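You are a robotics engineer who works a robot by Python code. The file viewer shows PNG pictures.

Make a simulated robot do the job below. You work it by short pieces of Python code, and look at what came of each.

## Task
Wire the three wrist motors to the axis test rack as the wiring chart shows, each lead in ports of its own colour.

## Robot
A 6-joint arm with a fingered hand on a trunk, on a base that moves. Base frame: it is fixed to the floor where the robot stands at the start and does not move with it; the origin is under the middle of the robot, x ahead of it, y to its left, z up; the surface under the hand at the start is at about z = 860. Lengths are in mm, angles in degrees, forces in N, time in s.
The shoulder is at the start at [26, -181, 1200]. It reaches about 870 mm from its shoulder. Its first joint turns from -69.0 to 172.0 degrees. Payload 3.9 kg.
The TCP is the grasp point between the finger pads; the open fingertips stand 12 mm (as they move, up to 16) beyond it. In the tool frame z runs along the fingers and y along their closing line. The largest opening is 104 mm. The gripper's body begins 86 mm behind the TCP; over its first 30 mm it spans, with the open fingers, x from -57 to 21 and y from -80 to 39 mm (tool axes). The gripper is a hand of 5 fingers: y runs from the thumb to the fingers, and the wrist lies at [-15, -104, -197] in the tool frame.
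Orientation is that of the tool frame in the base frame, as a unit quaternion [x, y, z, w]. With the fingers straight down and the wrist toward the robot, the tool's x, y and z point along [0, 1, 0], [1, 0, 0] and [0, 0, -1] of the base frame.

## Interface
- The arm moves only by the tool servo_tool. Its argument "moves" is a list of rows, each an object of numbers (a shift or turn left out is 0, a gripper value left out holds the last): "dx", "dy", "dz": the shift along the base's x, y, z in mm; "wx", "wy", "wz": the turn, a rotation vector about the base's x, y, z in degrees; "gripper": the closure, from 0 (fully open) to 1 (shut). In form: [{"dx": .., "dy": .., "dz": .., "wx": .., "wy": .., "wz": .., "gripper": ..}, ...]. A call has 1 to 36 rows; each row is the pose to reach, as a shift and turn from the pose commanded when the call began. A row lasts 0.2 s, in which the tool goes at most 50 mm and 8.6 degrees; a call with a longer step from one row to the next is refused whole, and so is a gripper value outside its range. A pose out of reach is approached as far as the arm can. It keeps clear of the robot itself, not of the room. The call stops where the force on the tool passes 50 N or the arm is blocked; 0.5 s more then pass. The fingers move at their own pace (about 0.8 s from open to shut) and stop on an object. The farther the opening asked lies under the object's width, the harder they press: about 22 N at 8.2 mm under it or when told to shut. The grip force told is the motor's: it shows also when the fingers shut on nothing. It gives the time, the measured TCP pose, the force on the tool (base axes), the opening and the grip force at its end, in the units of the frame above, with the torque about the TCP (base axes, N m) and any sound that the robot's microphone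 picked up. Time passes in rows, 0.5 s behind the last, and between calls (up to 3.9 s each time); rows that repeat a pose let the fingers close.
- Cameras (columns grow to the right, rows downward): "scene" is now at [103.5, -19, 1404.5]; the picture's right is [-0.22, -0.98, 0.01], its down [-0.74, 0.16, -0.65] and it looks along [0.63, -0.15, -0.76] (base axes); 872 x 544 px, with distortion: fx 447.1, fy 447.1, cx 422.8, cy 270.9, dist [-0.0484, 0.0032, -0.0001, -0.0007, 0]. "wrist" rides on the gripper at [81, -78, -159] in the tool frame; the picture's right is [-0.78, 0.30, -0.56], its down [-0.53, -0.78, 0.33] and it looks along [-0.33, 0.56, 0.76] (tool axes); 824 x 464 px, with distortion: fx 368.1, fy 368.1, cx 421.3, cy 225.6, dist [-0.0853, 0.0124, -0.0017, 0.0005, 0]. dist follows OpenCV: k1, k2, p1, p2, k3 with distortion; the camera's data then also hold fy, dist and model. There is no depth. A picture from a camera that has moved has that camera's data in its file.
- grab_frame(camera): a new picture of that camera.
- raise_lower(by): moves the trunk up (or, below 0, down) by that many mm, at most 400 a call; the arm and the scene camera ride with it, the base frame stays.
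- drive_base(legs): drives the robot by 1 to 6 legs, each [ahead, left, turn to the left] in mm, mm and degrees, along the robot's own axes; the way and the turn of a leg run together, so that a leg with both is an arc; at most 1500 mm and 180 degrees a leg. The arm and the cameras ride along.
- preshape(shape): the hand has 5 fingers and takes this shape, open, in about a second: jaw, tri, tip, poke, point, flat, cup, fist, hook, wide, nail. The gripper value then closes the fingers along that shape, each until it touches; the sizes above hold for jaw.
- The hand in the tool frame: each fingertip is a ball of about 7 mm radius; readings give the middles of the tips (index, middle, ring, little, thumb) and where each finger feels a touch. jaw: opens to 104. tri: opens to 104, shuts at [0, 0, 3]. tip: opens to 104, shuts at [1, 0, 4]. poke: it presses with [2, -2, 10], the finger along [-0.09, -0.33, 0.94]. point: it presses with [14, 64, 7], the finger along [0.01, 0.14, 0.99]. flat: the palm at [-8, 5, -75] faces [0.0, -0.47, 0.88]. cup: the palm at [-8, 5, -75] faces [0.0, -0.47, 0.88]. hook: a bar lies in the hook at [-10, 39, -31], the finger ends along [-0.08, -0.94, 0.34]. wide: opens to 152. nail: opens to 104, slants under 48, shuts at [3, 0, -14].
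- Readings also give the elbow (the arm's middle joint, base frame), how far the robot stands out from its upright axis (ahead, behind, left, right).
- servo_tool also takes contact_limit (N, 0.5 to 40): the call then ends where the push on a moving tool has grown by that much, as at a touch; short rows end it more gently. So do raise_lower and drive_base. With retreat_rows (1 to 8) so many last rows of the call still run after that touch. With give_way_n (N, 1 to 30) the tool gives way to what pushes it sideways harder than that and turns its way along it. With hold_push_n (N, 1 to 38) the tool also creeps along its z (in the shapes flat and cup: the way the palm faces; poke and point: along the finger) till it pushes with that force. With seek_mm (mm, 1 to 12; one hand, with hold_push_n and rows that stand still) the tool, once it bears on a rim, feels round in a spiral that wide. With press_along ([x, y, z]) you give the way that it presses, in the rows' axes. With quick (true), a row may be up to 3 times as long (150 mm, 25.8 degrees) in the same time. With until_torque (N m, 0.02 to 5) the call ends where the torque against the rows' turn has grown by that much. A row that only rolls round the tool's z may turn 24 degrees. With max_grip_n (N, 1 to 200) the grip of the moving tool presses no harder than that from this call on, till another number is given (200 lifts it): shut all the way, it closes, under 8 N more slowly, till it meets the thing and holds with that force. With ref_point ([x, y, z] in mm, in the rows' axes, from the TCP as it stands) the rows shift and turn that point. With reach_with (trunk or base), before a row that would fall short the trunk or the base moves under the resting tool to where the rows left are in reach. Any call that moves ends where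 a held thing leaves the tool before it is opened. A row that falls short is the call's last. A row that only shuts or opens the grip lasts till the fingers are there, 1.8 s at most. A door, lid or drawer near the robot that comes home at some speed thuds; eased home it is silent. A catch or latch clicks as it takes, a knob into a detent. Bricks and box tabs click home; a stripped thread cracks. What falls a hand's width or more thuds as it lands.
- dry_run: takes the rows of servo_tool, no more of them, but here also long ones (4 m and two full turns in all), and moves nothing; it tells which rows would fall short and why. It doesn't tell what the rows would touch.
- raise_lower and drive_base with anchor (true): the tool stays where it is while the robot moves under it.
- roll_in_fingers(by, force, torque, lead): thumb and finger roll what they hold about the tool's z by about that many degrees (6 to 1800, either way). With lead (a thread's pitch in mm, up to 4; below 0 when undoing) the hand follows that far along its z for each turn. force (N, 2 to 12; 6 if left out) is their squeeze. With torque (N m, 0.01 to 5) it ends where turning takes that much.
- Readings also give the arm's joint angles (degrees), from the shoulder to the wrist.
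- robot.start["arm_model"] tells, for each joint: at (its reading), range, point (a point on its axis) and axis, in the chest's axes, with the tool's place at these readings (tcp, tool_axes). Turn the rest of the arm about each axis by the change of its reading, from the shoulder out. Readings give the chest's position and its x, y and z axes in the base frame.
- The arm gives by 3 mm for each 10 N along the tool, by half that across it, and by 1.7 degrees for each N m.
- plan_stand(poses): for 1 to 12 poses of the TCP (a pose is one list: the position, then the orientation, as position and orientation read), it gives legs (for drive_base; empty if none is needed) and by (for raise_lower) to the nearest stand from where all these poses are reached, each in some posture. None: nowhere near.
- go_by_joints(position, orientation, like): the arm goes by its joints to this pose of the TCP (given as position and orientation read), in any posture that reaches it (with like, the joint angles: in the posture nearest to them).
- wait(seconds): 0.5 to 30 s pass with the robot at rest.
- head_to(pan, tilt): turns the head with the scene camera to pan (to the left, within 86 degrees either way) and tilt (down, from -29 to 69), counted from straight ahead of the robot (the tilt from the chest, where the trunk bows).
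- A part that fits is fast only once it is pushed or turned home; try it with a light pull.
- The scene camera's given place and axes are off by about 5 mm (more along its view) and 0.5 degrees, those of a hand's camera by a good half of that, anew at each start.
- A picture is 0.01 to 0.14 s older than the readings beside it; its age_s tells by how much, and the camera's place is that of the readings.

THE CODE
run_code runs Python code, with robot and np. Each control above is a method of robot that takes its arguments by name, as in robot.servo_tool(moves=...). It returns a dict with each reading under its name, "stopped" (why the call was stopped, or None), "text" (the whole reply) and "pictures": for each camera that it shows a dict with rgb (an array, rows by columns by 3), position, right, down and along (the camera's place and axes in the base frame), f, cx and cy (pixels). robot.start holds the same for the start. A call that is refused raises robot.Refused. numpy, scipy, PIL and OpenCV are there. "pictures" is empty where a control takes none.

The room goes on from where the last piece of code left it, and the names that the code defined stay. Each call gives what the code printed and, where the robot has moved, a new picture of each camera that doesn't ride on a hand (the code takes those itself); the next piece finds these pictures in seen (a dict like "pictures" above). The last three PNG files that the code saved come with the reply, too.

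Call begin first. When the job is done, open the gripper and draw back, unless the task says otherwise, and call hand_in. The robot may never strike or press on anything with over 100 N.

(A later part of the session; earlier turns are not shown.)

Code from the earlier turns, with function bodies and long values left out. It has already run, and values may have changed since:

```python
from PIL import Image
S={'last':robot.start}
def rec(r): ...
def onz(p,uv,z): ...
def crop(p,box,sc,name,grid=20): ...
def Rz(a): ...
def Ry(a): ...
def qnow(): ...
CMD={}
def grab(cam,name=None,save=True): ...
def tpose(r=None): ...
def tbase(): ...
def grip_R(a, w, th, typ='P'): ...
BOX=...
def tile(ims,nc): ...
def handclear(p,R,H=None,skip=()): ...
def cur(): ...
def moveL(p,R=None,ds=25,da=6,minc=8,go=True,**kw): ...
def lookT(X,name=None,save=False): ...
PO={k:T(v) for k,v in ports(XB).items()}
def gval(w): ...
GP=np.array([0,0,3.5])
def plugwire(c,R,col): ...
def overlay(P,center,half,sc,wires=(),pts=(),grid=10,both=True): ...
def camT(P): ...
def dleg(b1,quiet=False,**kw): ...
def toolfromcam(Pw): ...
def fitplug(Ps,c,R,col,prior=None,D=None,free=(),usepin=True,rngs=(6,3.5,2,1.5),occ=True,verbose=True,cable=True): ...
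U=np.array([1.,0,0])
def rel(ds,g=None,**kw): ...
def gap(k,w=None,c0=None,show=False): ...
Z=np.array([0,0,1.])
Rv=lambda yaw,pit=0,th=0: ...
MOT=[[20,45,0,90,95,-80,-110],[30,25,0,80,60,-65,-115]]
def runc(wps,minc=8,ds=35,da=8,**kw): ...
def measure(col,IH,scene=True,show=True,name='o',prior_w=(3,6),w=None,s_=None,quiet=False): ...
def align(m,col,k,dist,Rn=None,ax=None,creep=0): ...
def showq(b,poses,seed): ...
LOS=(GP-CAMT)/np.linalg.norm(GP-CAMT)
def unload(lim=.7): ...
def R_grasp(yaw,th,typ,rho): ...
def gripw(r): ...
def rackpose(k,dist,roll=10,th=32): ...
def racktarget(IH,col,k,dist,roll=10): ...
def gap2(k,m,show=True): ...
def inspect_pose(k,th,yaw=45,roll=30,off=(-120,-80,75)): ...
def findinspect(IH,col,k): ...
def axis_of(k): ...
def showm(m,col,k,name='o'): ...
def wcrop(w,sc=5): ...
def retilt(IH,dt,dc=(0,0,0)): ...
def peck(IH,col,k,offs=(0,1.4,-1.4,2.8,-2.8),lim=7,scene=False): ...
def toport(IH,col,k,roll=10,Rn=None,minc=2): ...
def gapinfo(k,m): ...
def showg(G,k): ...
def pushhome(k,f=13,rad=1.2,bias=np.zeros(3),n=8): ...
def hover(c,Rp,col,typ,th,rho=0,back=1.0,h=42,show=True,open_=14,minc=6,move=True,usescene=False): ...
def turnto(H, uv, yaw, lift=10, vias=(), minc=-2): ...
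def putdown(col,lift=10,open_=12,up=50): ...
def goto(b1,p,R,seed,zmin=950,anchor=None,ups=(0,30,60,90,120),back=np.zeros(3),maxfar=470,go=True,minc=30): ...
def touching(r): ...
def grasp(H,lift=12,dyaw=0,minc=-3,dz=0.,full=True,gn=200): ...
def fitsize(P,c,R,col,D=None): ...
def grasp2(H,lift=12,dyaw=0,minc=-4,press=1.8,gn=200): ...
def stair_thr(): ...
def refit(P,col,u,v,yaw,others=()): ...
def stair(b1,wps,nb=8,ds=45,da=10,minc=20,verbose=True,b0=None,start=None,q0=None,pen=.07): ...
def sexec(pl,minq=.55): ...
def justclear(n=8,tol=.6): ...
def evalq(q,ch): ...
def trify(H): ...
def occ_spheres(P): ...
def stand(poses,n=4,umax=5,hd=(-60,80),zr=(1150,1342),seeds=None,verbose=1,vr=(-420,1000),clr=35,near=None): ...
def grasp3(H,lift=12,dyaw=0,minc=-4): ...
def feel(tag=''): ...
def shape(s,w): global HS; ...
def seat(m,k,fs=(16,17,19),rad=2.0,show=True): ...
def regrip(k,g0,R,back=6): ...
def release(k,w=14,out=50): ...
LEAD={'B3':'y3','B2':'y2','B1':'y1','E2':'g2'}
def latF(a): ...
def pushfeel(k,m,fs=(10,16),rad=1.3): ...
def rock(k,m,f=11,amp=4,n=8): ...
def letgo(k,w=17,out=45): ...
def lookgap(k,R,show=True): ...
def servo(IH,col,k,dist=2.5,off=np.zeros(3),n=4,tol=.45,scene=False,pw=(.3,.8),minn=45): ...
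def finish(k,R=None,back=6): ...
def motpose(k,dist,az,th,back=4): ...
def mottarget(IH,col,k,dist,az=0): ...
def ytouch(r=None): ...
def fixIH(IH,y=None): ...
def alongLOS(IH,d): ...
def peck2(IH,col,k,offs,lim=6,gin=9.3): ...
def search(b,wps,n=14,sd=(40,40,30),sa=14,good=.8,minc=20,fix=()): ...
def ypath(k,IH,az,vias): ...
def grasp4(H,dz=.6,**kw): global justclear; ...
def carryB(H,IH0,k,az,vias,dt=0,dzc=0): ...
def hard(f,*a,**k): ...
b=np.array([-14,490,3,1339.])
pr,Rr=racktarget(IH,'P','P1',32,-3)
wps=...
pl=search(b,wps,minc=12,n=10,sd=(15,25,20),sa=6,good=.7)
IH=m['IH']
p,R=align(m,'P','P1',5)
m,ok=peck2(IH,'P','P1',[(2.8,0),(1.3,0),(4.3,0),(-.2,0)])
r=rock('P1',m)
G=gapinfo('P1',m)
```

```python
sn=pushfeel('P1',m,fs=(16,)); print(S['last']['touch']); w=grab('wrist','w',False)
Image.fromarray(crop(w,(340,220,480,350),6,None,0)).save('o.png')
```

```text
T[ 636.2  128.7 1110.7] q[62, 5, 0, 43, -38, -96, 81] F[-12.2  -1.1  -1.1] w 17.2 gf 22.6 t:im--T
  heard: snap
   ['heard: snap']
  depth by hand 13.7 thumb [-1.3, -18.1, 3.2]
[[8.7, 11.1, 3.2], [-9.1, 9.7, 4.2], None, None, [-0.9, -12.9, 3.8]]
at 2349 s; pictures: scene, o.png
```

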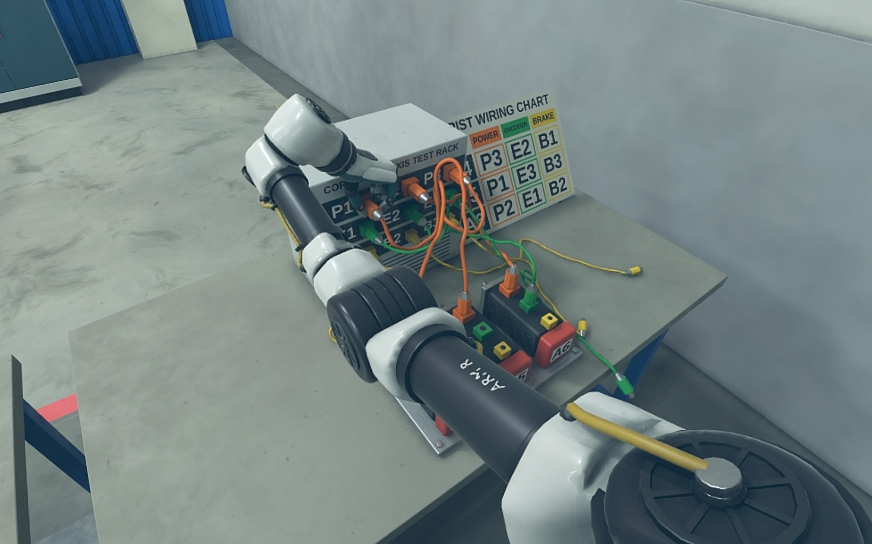

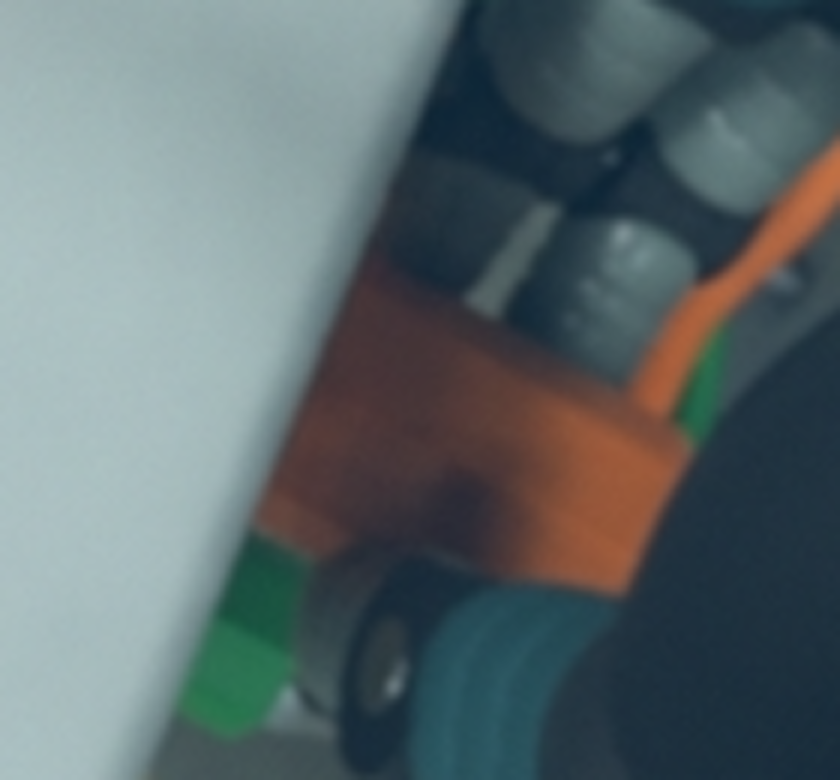

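```python
LEAD['P1']='o2'
release('P1',out=38)
r=runc([(np.array([590,135,1150.]),Rv(0,0,25))],contact_limit=6,minc=3)
g,cg,Rg_,wg=gap('P1'); print(g); Image.fromarray(tile(overlay(wg,PO['P1']-U*15,70,4,plugwire(cg,Rg_,'P'),grid=0),2)).save('o1.png')
r=runc([(np.array([520,200,1190.]),Rv(30,0,25))],contact_limit=6)
s=lookT(np.array([400,-150,900.]),'s')
```

```text
T[ 635.7  128.6 1110.7] q[62, 5, 0, 44, -38, -96, 80] F[-9.   0.1 -1.9] w 17.1 gf 21.8 t:im--T
T[ 636.4  127.6 1109.5] q[61, 5, 0, 45, -38, -97, 80] F[-4.2  0.3 -0.7] w 17.1 gf 21.9 t:im--T
T[ 634.  127. 1111.] q[61, 5, 0, 46, -38, -97, 80] F[ 0.1 -0.8 -0.7] w 36.6 gf 0.0 mF[-0.4  0.2 -0.2]
T[ 603.2  130.7 1148.8] q[58, 5, 0, 60, -39, -106, 73] F[ 0.5 -0.9  0.4] w 36.6 gf 0.0
   []
check ok True {'m': 9.93, 'cl': 78.95, 'sc': 215.77, 'sv': 0.39} hand (20.5, 'P1plug', 45) jump 8 qend [  45.    7.    0.   84.  -33. -102.   83.]
T[ 590.8  133.5 1150. ] q[44, 7, 0, 85, -33, -102, 83] F[-0.7 -0.2 -0.3] w 36.6 gf 0.0
3.0615597699435284
check ok True {'m': 2.62, 'cl': 76.98, 'sc': 166.69, 'sv': 0.32} hand (37.4, 'P1plug', 45) jump 8 qend [  37.    7.    0.  114.  -17. -112.   57.]
T[ 520.4  201.  1190.6] q[37, 7, 0, 115, -17, -113, 57] F[ 0.4 -0.4  0.4] w 36.6 gf 0.1
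at 2363 s; pictures: scene, o1.png
```

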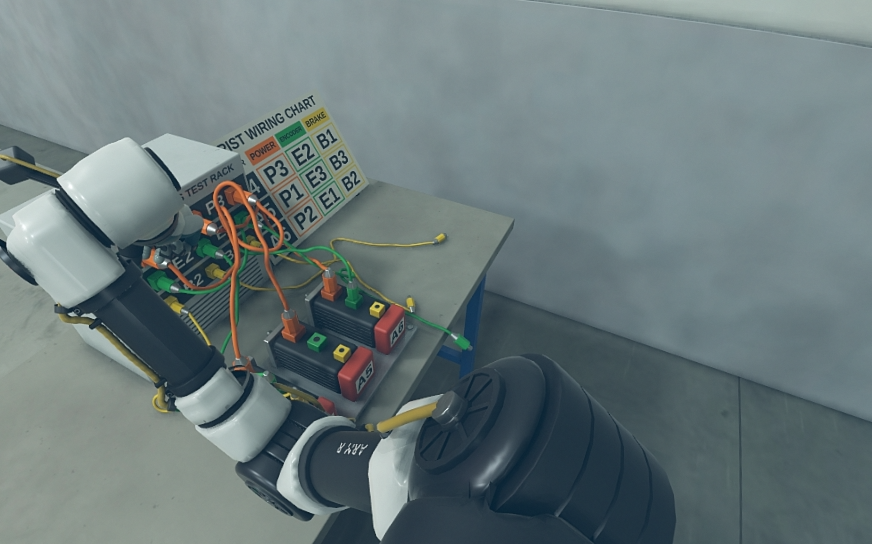

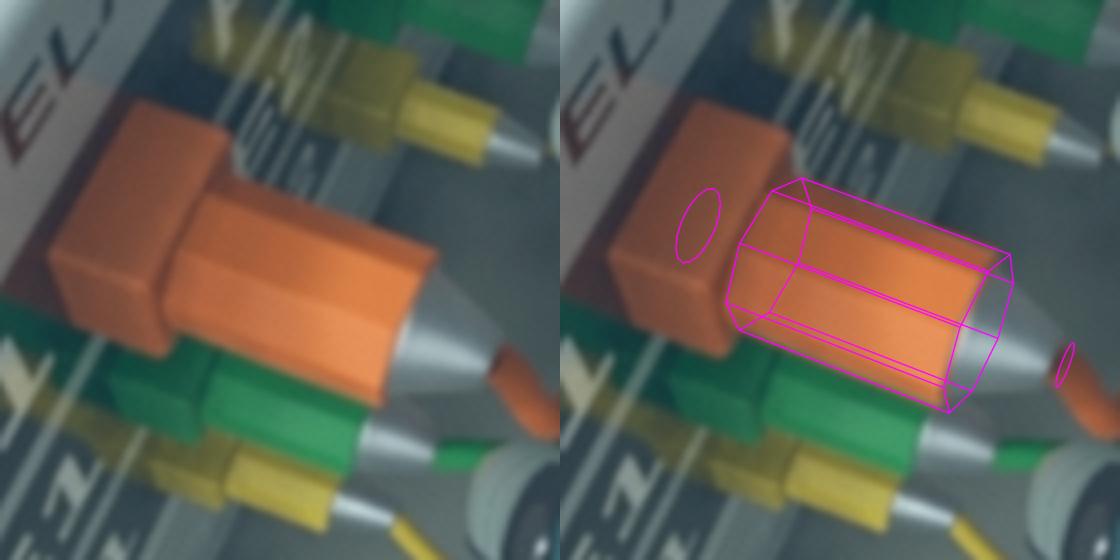

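```python
BOX['Pcords']=([490,-110,1000],[660,140,1190]); BOX['PA5cord']=([441,35,1005],[500,75,1070])
Rg=R_grasp(185,12,'P',0); pg=np.array([200,-148,865.])
b,qs,cost=stand([(pg,Rg),(pg+Z*90,Rg)],n=4,zr=1339,near=[-320,-130,40],vr=(-700,1000))
wps=[(np.array([420,200,1160.]),Rv(60,0,15)),(np.array([300,50,1130.]),Rv(120,0,5)),(np.array([230,-120,1040.]),Rv(165,0,5)),(pg+np.array([-10,-30,90]),Rg)]
pl=search(b,wps,minc=35,n=14)
```

```text
cost 0.1 base [-290. -118.   35. 1339.]
       [6, 35, 0, 93, 72, -86, -52] m 29 cl 87 sc 207 sv 0.34 det -1.0
       [5, 46, 0, 106, 82, -87, -40] m 28 cl 131 sc 240 sv 0.28 det -0.7
  search: none
at 2363 s; pictures: none, as the robot has not moved
```

```python
dleg([-260,440,5],quiet=True); CMD.pop('v',None); print(np.round(tpose()[0]))
p0,R0=cur()
r=runc([(p0+np.array([50,-60,-40]),Rv(50,0,20))],minc=20)
wps=[(np.array([290,0,1120.]),Rv(110,0,5)),(np.array([230,-120,1040.]),Rv(165,0,5)),(pg+np.array([-10,-30,90]),Rg)]
pl=search(b,wps,minc=35,n=14)
```

```text
[ 281.  167. 1190.]
check ok True {'m': 6.37, 'cl': 211.97, 'sc': 183.08, 'sv': 0.32} hand (115.5, 'PA5cord', 0) jump 11 qend [ 36.  25.   0. 102.  11. -99.  50.]
T[ 332.8  107.3 1149. ] q[36, 24, 0, 103, 11, -99, 50] F[ 0.4 -0.6  0.8] w 36.3 gf 0.0
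  search 1 tries 1 s [[290.0, 0.0, 1120.0], [230.0, -120.0, 1040.0], [190.0, -178.0, 955.0]]
  stair quality 0.97 hand 89 [('a', 7), ('b', [-278.0, 93.0, 24.0]), ('a', 1), ('b', [-282.0, 23.0, 28.0]), ('a', 2), ('b', [-290.0, -118.0, 35.0]), ('a', 6)] qend [ -2.  55.   0. 108.  89. -79. -41.]
at 2367 s; pictures: scene
```

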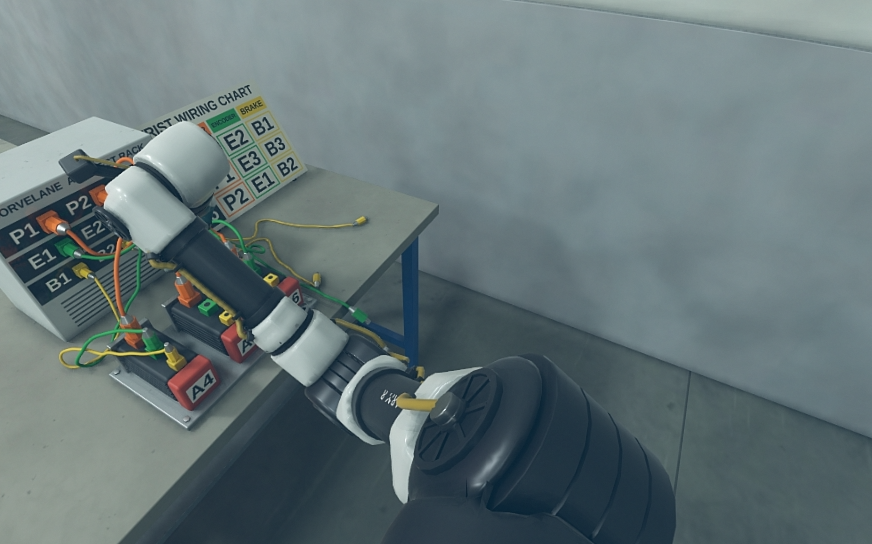

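```python
sA=grab('scene','sA',False)
sexec(pl); shape('tri',36)
w0=grab('wrist','w'); s=lookT(np.array([250,-160,860.]),'s')
```

```text
T[ 291.8    1.7 1119.6] q[33, 53, 0, 87, 66, -87, -12] F[-0.2  0.4  0.5] w 36.3 gf 0.1
T[ 279.7  -20.9 1105.2] q[18, 41, 0, 122, 45, -94, 20] F[ 1.   0.8 -0.1] w 36.3 gf 0.1
T[ 261.   -59.2 1081.3] q[8, 55, 0, 124, 61, -79, 12] F[ 0.1 -0.2  0.4] w 36.3 gf 0.0
T[ 189.2 -177.8  955.8] q[-2, 56, 0, 109, 90, -78, -41] F[0.5 0.3 0.3] w 36.3 gf 0.0
T[ 189.  -178.3  955.6] q[-2, 56, 0, 109, 90, -78, -41] F[ 0.5 -0.9 -0.2] w 35.9 gf 0.0 mF[0.1 0.  0. ]
at 2391 s; pictures: scene, w.png
```

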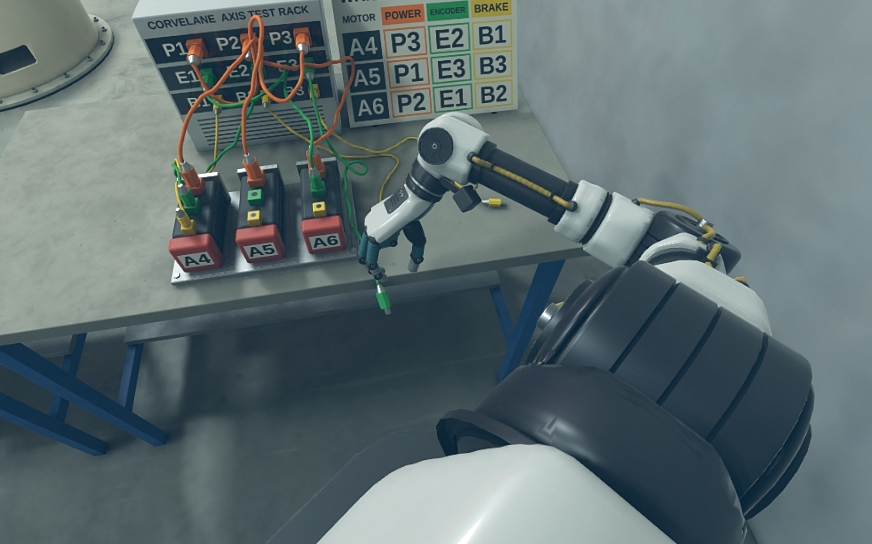

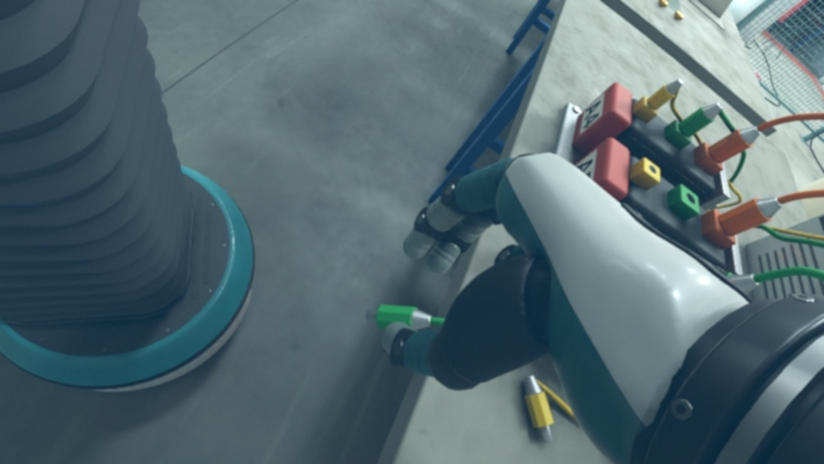

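```python
def rayT(P,uv):
    Pt=camT(P); a=onz(Pt,uv,800.); o=np.array(Pt['position']); d=a-o; return o,d/np.linalg.norm(d)
def tri3(rays):
    A=sum(np.eye(3)-np.outer(d,d) for o,d in rays); bb=sum((np.eye(3)-np.outer(d,d))@o for o,d in rays); X=np.linalg.solve(A,bb)
    return X,[round(float(np.linalg.norm(np.cross(X-o,d))),1) for o,d in rays]
Xc=tri3([rayT(w0,(395,316)),rayT(s,(383,300)),rayT(sA,(359,315))]); Xk=tri3([rayT(w0,(431,320)),rayT(s,(378,287))]); Xp=tri3([rayT(w0,(367,316)),rayT(s,(388,314))]); print(Xc,Xk,Xp)
a=Xp[0]-Xk[0]; a/=np.linalg.norm(a); y=np.degrees(np.arctan2(a[1],a[0])); pit=np.degrees(np.arcsin(-a[2])); R1=Rz(y)@Ry(pit); print(y,pit,R1[:,0],a)
c1,R1,_=fitplug([camT(w0),camT(s),camT(sA)],Xc[0],R1,'E',lambda cc,RR:np.r_[(cc-Xc[0])/6,(RR[:,0]-a)*57/20],cable=False)
Image.fromarray(tile(overlay(w0,c1,45,5,plugwire(c1,R1,'E'),grid=0)[1:]+overlay(s,c1,25,9,plugwire(c1,R1,'E'),grid=0)[1:]+overlay(sA,c1,25,9,plugwire(c1,R1,'E'),grid=0)[1:],3)).save('o.png')
```

```text
(array([ 208.67, -150.71,  836.14]), [0.1, 0.5, 0.4]) (array([ 233.88, -143.84,  846.21]), [2.4, 2.4]) (array([ 190.23, -155.63,  814.08]), [0.6, 0.6])
-164.8872942184362 35.40080160978049 [-0.79 -0.21 -0.58] [-0.79 -0.21 -0.58]
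  fit E [ 210.9 -150.8  836.2] axis [-0.78 -0.21 -0.59] yaw 194.8 n [70, 55, 46] mad 0.20 sd [0.08 0.09 0.23 0.56 0.35]
at 2391 s; pictures: o.png
```

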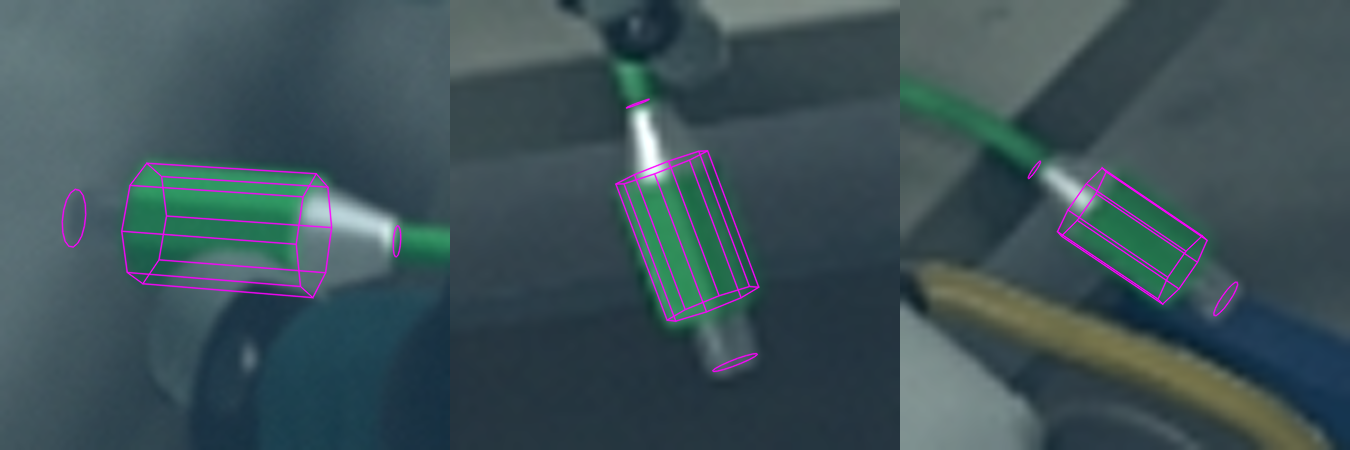

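```python
a=R1[:,0]; Rg=grip_R(a,[0,0,-1],14,'P'); pg=c1-a*3.5-Rg@GP
print(handclear(pg,Rg)); showq(tbase(),[(pg-Rg[:,2]*45,Rg),(pg,Rg)],qnow())
runc([(pg-Rg[:,2]*70,Rg),(pg-Rg@LOS*35,Rg)],settle=2,minc=8)
def airfit(c,R,col,name='o'):
    w=camT(grab('wrist','w',False)); s=camT(lookT(c,'s')); p,Rt=toolfromcam(w)
    c2,R2,_=fitplug([w,s],c,R,col,lambda cc,RR:np.r_[(cc-c)/3,(RR[:,0]-R[:,0])*57/6],cable=False)
    Image.fromarray(tile(overlay(w,c2,50,4,plugwire(c2,R2,col),grid=0)+overlay(s,c2,25,8,plugwire(c2,R2,col),grid=0),4)).save(name+'.png')
    print('  in tool',np.round(Rt.T@(c2-p),1),'cam-cmd',np.round(p-cur()[0],1)); return c2,R2,p-cur()[0]
c2,R2,off=airfit(c1,R1,'E')
```

```text
(18.3, 'table', 7)
   True [-17.  44.   0. 116.  62. -54. -66.] {'m': 28.27, 'cl': 123.42, 'sc': 196.45, 'sv': 0.27, 'det': -0.5}
   True [-11.  36.   0. 106.  62. -57. -75.] {'m': 38.13, 'cl': 78.69, 'sc': 189.99, 'sv': 0.33, 'det': -0.72}
check ok True {'m': 22.43, 'cl': 106.65, 'sc': 185.97, 'sv': 0.21} hand (38.1, 'table', 7) jump 6 qend [-19.  44.   0. 114.  63. -52. -68.]
T[ 190.9 -169.1  863.2] q[-20, 44, 0, 115, 63, -51, -68] F[-0.3  1.2 -0.6] w 35.9 gf 0.0 mF[ 0.6  0.2 -0.5]
  fit E [ 209.6 -151.1  836.5] axis [-0.76 -0.17 -0.63] yaw 192.6 n [155, 10] mad 0.08 sd [0.36 0.35 0.36 0.79 0.27]
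  in tool [-11.1  13.5  33.1] cam-cmd [-1.5 -0.1  0.1]
at 2394 s; pictures: scene, o.png
```

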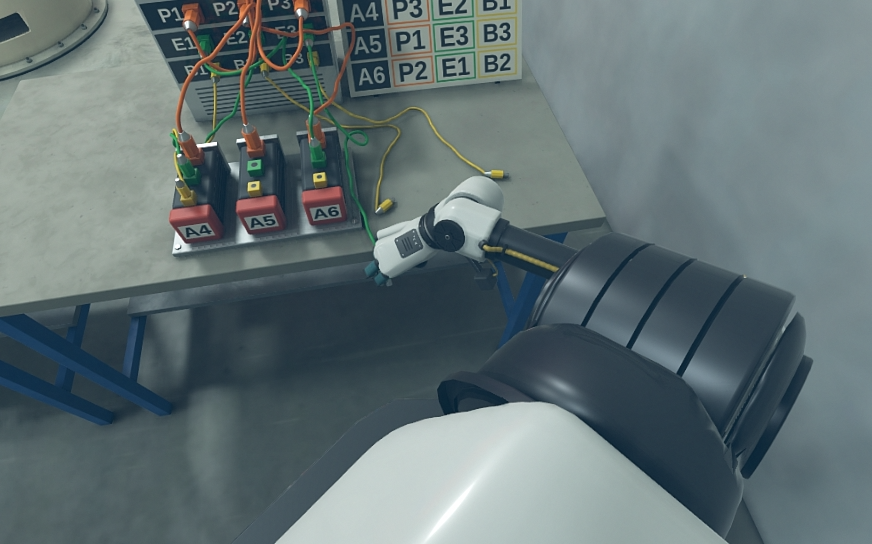

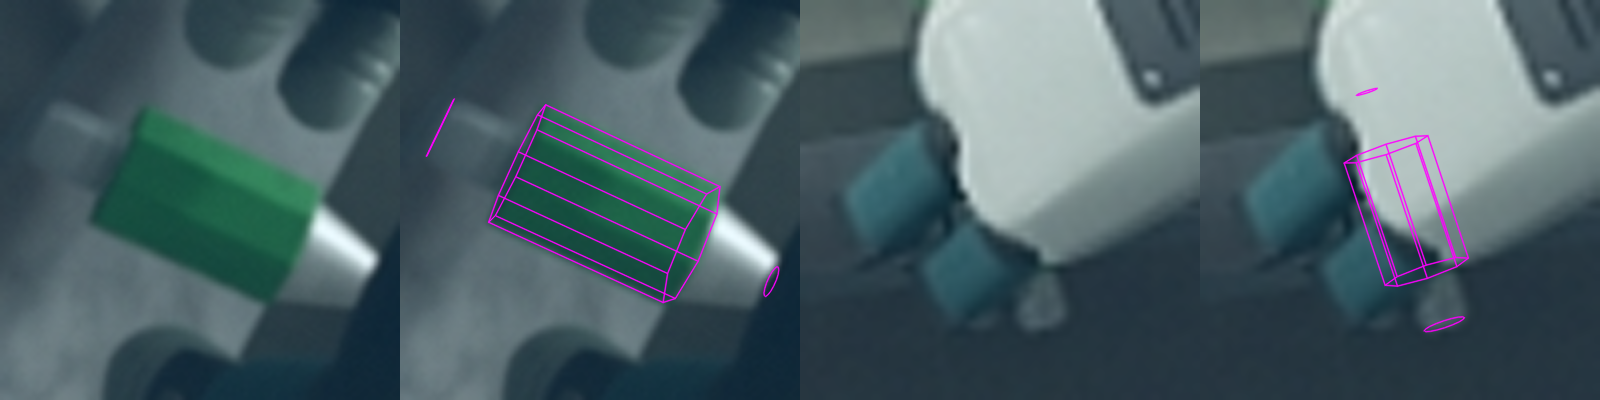

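```python
c2=(c1+c2)/2; a=(R1[:,0]+R2[:,0]); a/=np.linalg.norm(a); Rg=grip_R(a,[0,0,-1],14,'P'); pg=c2-a*3.2-Rg@GP-off-Rg[:,2]*.3
runc([(pg-Rg[:,2]*24,Rg),(pg,Rg)],ds=10,settle=2,minc=8,contact_limit=4)
m=measure('E',(Rg.T@(c2-pg-off),Rg.T@R2),scene=False,prior_w=(.8,4))
```

```text
check ok True {'m': 30.27, 'cl': 79.77, 'sc': 182.09, 'sv': 0.29} hand (18.2, 'table', 7) jump 2 qend [-12.  35.   0. 108.  59. -56. -73.]
T[ 210.7 -150.   842.5] q[-13, 36, 0, 108, 59, -56, -73] F[-0.2  0.   0.1] w 35.9 gf 0.1 mF[-0.2  0.4 -0.4]
  pnp holes 0 edges 14 [-0.3  0.3  0.3] sd [0.83 0.68 0.95]
  in hand c [3.6 0.9 4.1] tilt 16.0 skew 1.2 | tip [ 188.7 -155.4  819.2] axis [-0.76 -0.17 -0.63] | true-cmd [-1.  -0.5  0.4] [145]
at 2396 s; pictures: scene, o.png
```

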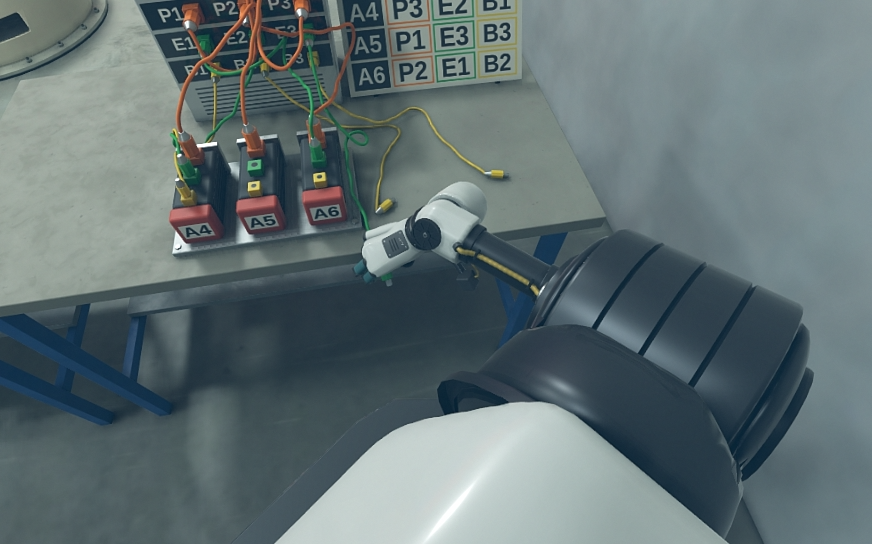

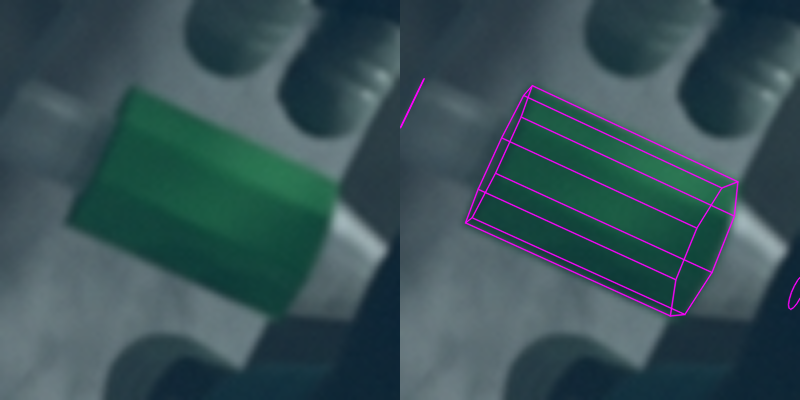

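```python
IH0=m['IH']
r=rel([Z*0]*2,g=gval(18.7+5)); r=rel([Z*0]*3,g=1.0,max_grip_n=200)
r=rel([Z*z for z in (5,15,30,45,45)]); print([gripw(rec(robot.wait(seconds=.5))) for i in range(2)],S['last']['touch'])
m=measure('E',(np.array([3.6,ytouch(),4.1]),IH0[1]),scene=False,prior_w=(.4,6)); IH=m['IH']
pm,Rm=mottarget(IH,'E','EA5',30,-2); pm2,_=mottarget(IH,'E','EA5',-13,-2)
print([(az,handclear(*mottarget(IH,'E','EA5',-13,az),skip=('A5ports','A5body'))) for az in (-10,0,10)])
b2,qs2,cost2=stand([(pm,Rm),(pm2,Rm),(pm+np.array([0,-80,130]),Rm)],n=2,zr=1339,seeds=MOT,near=[-240,200,10])
```

```text
T[ 210.9 -150.   842.6] q[-13, 36, 0, 108, 59, -56, -73] F[ 0.6 -0.5  0. ] w 21.4 gf 2.7 t:im--T mF[0.  0.  0.1]
T[ 210.8 -149.9  842.5] q[-13, 36, 0, 108, 59, -56, -73] F[ 0.3 -0.3  0.7] w 16.8 gf 22.3 t:im--T mF[ 0.1  0.  -0.1]
T[ 212.5 -151.3  888. ] q[-15, 42, 0, 116, 59, -56, -65] F[ 0.6  0.3 -0.3] w 16.4 gf 22.0 t:im--T
[20.3, 19.9] [[8.1, 11.9, 3.9], [-8.3, 11.5, 2.7], None, None, [0.7, -8.0, 1.3]]
  pnp holes 0 edges 7 [-0.2 -0.7  0. ] sd [0.83 0.82 0.95]
  in hand c [3.6 3.2 3. ] tilt 16.1 skew 0.0 | tip [ 188.  -153.2  864.4] axis [-0.75 -0.19 -0.64] | true-cmd [-1.   0.  -0.2] [128]
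[(-10, (25.2, 'PA5plug', 45)), (0, (27.8, 'PA5plug', 45)), (10, (28.1, 'PA5plug', 7))]
  cost 2.6 base [-215. -300.   69. 1339.]
       [9, 15, 0, 88, -44, -38, -20] m 30 cl 87 sc 115 sv 0.24 det -0.7
       [8, 15, 0, 80, -54, -32, -8] m 29 cl 53 sc 112 sv 0.20 det -0.7
       [1, 35, 0, 119, -20, -62, -27] m 25 cl 143 sc 176 sv 0.25 det -0.4
at 2401 s; pictures: scene, o.png
```

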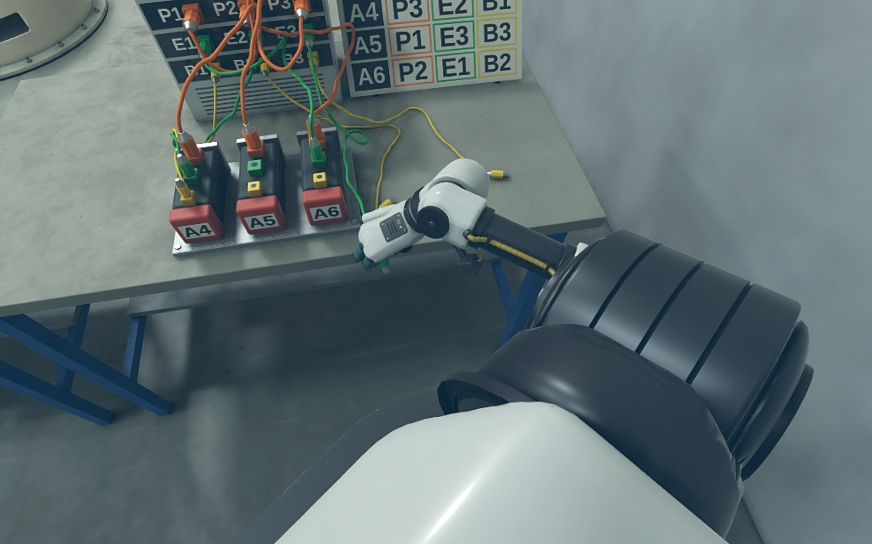

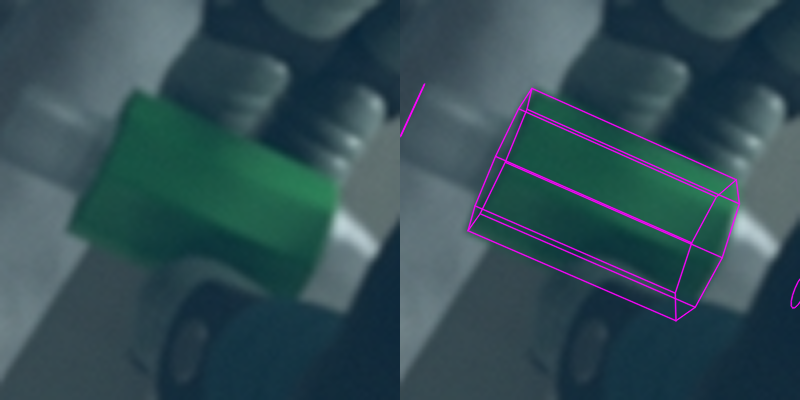

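```python
b2=np.array([-240,218,12,1339.]); showq(b2,[(pm,Rm),(pm2,Rm)],[8,21,0,104,48,-38,-105])
r=runc([(np.array([250,-165,960.]),cur()[1])],contact_limit=4); assert not r['stopped']
b3=np.array([-230,20,14,1339.])
wps=[(np.array([380,-220,1080.]),Rv(190,0,16-55)),(np.array([440,-170,1190.]),Rv(185,0,16-75)),(np.array([440,-20,1210.]),Rv(180,0,16-85))]
pl=search(b3,wps,minc=20,n=8,sd=(15,20,15),sa=6); sexec(pl)
s=lookT(np.array([480,-80,1000.]),'s')
```

```text
True [   7.   25.    0.  104.   57.  -36. -110.] {'m': 40.29, 'cl': 86.96, 'sc': 150.95, 'sv': 0.25, 'det': -0.66}
   True [   6.   23.    0.   98.   63.  -33. -119.] {'m': 40.32, 'cl': 52.73, 'sc': 145.58, 'sv': 0.22, 'det': -0.67}
check ok True {'m': 26.73, 'cl': 141.08, 'sc': 212.34, 'sv': 0.18} hand (42.7, 'table', 7) jump 6 qend [-13.  60.   0. 117.  72. -51. -58.]
T[ 250.1 -164.8  960.9] q[-13, 60, 0, 118, 72, -51, -57] F[-0.1 -0.3 -0.7] w 16.4 gf 22.1 t:im--T
  search 1 tries 1 s [[380.0, -220.0, 1080.0], [440.0, -170.0, 1190.0], [440.0, -20.0, 1210.0]]
  stair quality 1.00 hand 38 [('b', [-230.0, 20.0, 14.0]), ('a', 12)] qend [ 34.   5.   0. 110.  29. -73. -90.]
T[ 440.2  -16.4 1210.3] q[34, 4, 0, 111, 28, -74, -90] F[ 0.5  0.6 -0.3] w 16.2 gf 22.0 t:im--T
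at 2413 s; pictures: scene
```

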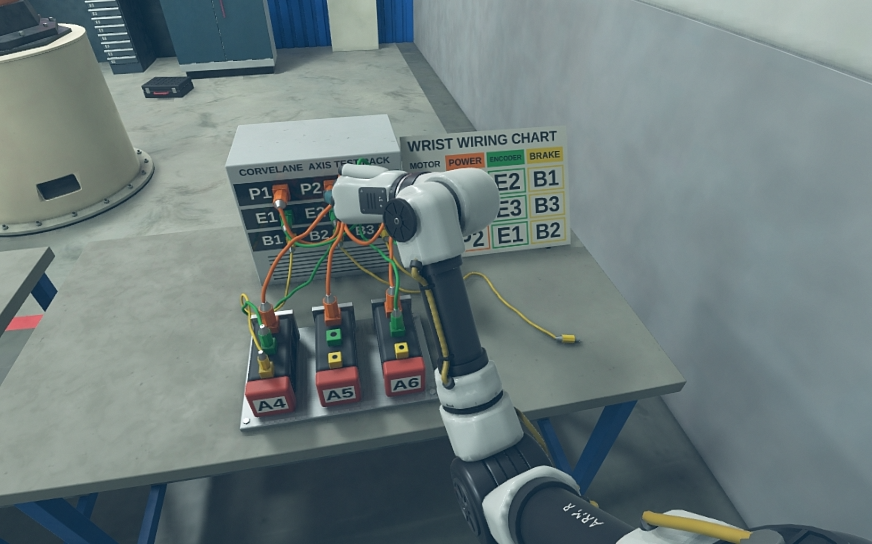

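```python
wps=[(np.array([405,40,1150.]),Rm),(pm+Z*25,Rm)]
pl=stair(b2,wps,minc=10); sexec(pl)
m=measure('E',IH,scene=False,prior_w=(.15,4)); Image.fromarray(m['w']['rgb']).save('w.png'); s=lookT(np.array([480,-30,950.]),'s'); print(S['last']['touch'])
```

```text
stair quality 1.00 hand 28 [('b', [-240.0, 218.0, 12.0]), ('a', 6)] qend [   7.   26.    0.  107.   54.  -39. -105.]
T[ 399.1   47.9 1046.1] q[8, 25, 0, 107, 53, -39, -104] F[ 0.4 -0.2  0.1] w 16.3 gf 22.3 t:im--T
  pnp holes 2 edges 119 [-0.   0.5 -0. ] sd [0.17 0.21 0.19]
  in hand c [4.  2.9 3.3] tilt 17.5 skew 1.5 | tip [ 400.9   50.5 1012.3] axis [ 0.03  0.03 -1.  ] | true-cmd [-1.  -3.2  0.2] [52]
[[7.5, 11.9, 4.0], [-9.2, 11.9, 3.1], None, None, [-0.6, -8.7, 1.2]]
at 2421 s; pictures: scene, o.png, w.png
```

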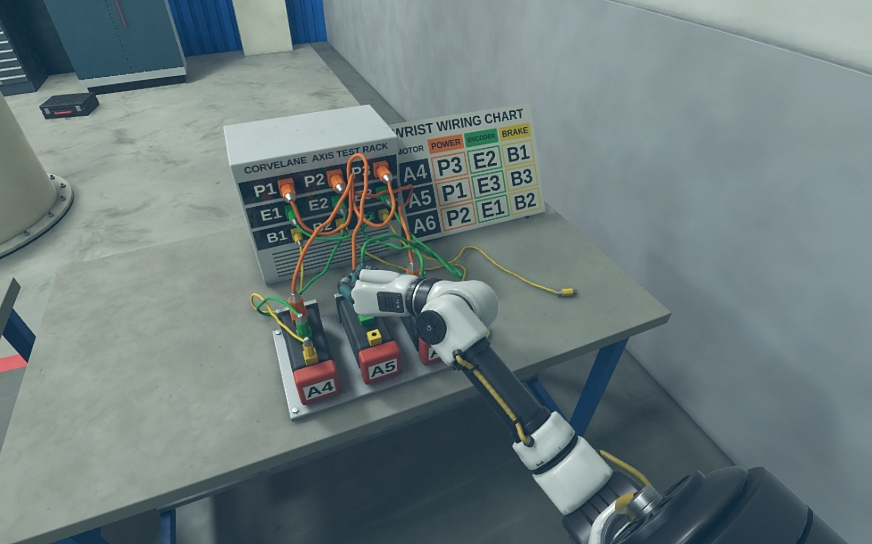

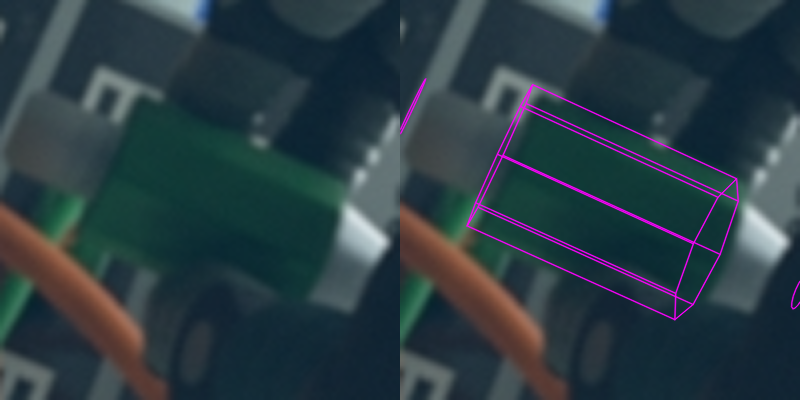

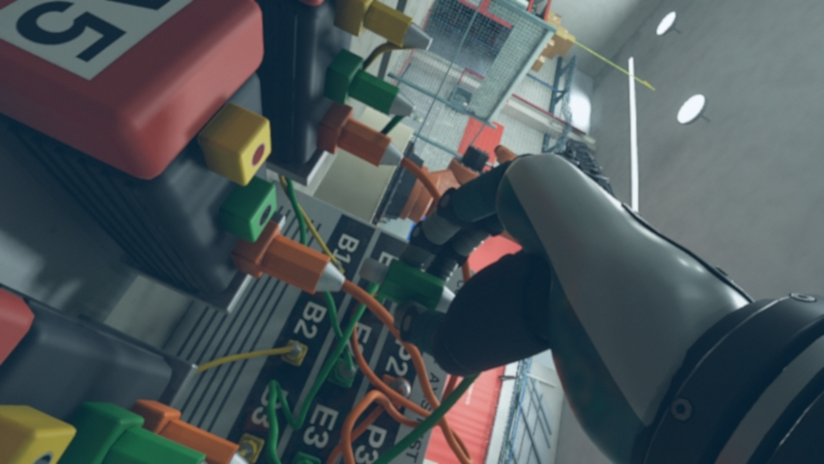

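```python
IH1=(np.array([2.8,1.9,3.3]),IH[1]); m['IH']=IH1
p,R=align(m,'E','EA5',8); moveL(p,R,minc=0,settle=1,ds=12,contact_limit=5)
m=measure('E',IH1,scene=False,prior_w=(.15,2),name='o1'); IH=m['IH'] if S['fit'][0][0]>45 else IH1
m,ok=peck2(IH,'E','EA5',[(0,0),(1.4,0),(-1.4,0),(2.8,0),(-2.8,0)]); print(ok)
if ok: r=rock('EA5',m)
G=gapinfo('EA5',m); showg(G,'EA5')
```

```text
check ok True {'m': 38.39, 'cl': 71.09, 'sc': 139.15, 'sv': 0.25} hand (22.7, 'A5ports', 0) jump 2 qend [   7.   22.    0.  101.   57.  -36. -114.]
T[397.   54.  998.9] q[6, 22, 0, 102, 57, -35, -113] F[0.1 0.5 0.4] w 16.3 gf 21.9 t:im--T
  pnp holes 0 edges 100 [1.4 0.8 0.4] sd [0.22 0.19 0.19]
  in hand c [2.8 2.5 3. ] tilt 19.1 skew -1.3 | tip [401.   53.9 965.7] axis [ 0.05 -0.02 -1.  ] | true-cmd [-2.  -2.5  0.2] [76]
  PECK (0, 0) start l,t 0.4 -0.0 | end l,t -0.4 0.4 | depth 4.4 gap 8.4 (n 48) F [0.4 0.1 4. ] []
True
T[399.   53.7 979.4] q[6, 22, 0, 99, 61, -34, -118] F[-0.2 -0.2  8.9] w 16.4 gf 22.3 t:im--T
  depth by hand 9.4 [] [7.6, 14.0, 2.2] [-1.9, -14.2, 2.3]
  gap 4.0 axis [ 0.11 -0.02 -0.99] body off [-2.2  0.   0. ] in hand [1.7 1.5 2.2] [50]
at 2429 s; pictures: scene, o1.png, o.png
```

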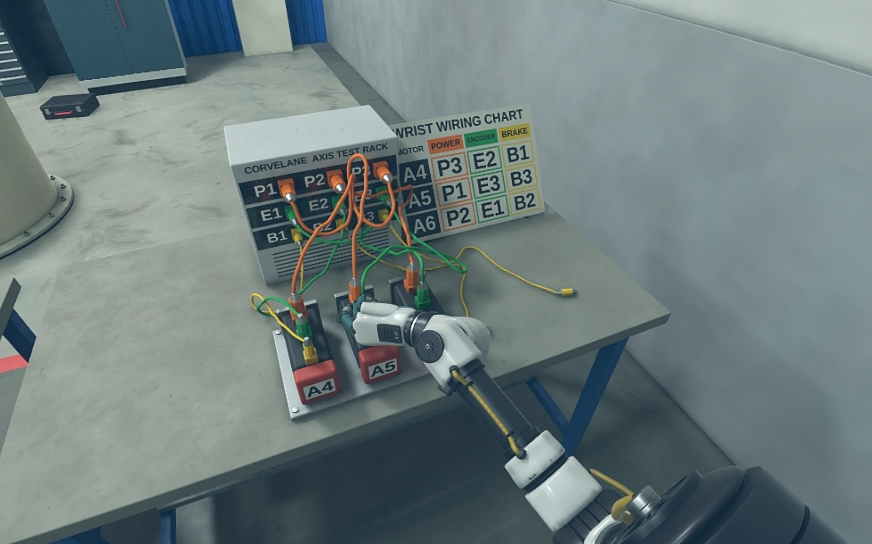

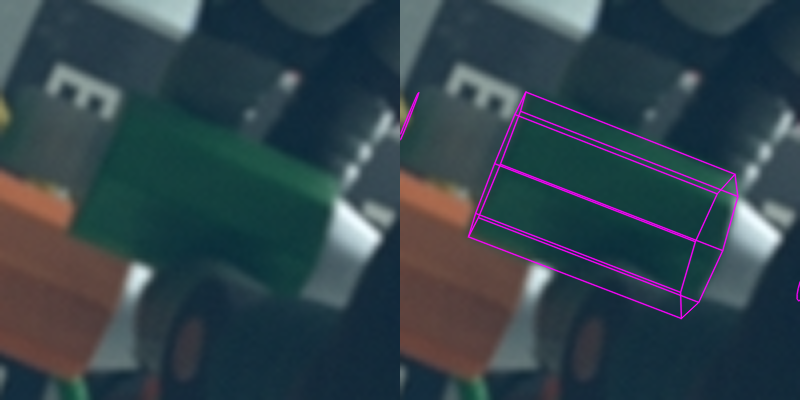

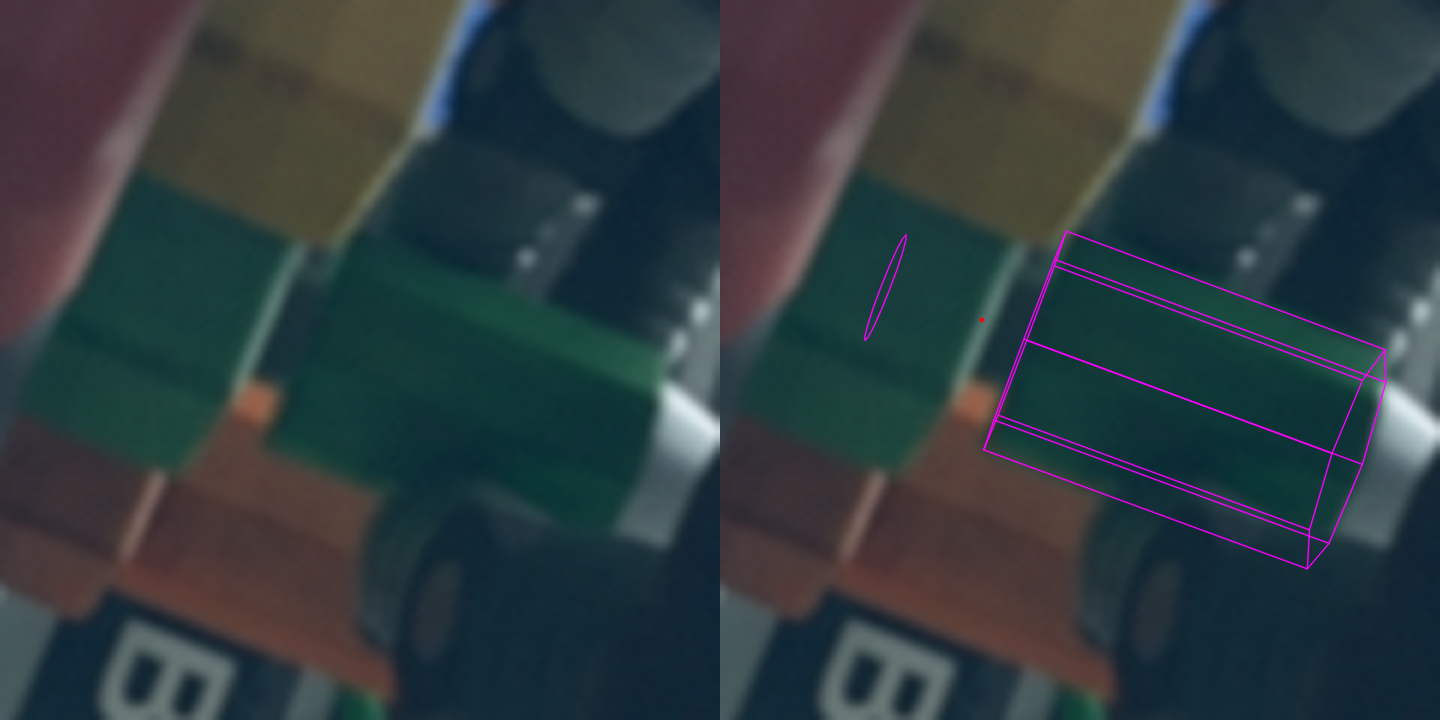

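```python
sn=pushfeel('EA5',m,fs=(16,17)); G=gapinfo('EA5',m); showg(G,'EA5')
if sn:
    LEAD['EA5']='g3'; release('EA5')
    rel([Z*15-U*10,Z*35-U*25,Z*60-U*40,Z*85-U*50],contact_limit=6)
    s=lookT(np.array([450,-200,880.]),'s')
```

```text
T[399.3  52.5 974.9] q[6, 22, 0, 98, 62, -33, -120] F[ 1.5 -0.1 15.7] w 16.3 gf 21.9 t:im--T
  heard: snap
   ['heard: snap']
  depth by hand 13.9 thumb [-1.0, -12.8, 1.2]
  gap -0.1 axis [ 0.08 -0.   -1.  ] body off [-1.1 -0.3  0. ] in hand [1.1 1.7 2.3] [39]
T[399.5  52.6 975.4] q[6, 22, 0, 98, 62, -33, -120] F[-1.   0.5 10.3] w 16.3 gf 22.1 t:im--T
T[398.7  53.3 975.8] q[6, 22, 0, 98, 61, -34, -119] F[-0.4  0.5  6.3] w 16.3 gf 21.7 t:im--T
T[399.1  52.9 975.9] q[6, 22, 0, 98, 61, -34, -119] F[-0.5  0.9 -0.2] w 28.8 gf 0.0 mF[-0.1 -0.   0.7]
T[ 348.1   54.7 1015.7] q[-2, 25, 0, 114, 50, -35, -104] F[-0.1  0.1 -0.2] w 28.8 gf 0.1
   []
T[ 300.5   54.  1100.3] q[-8, 34, 0, 131, 38, -38, -81] F[ 0.3 -1.   0.1] w 28.8 gf 0.0
at 2445 s; pictures: scene, o.png
```

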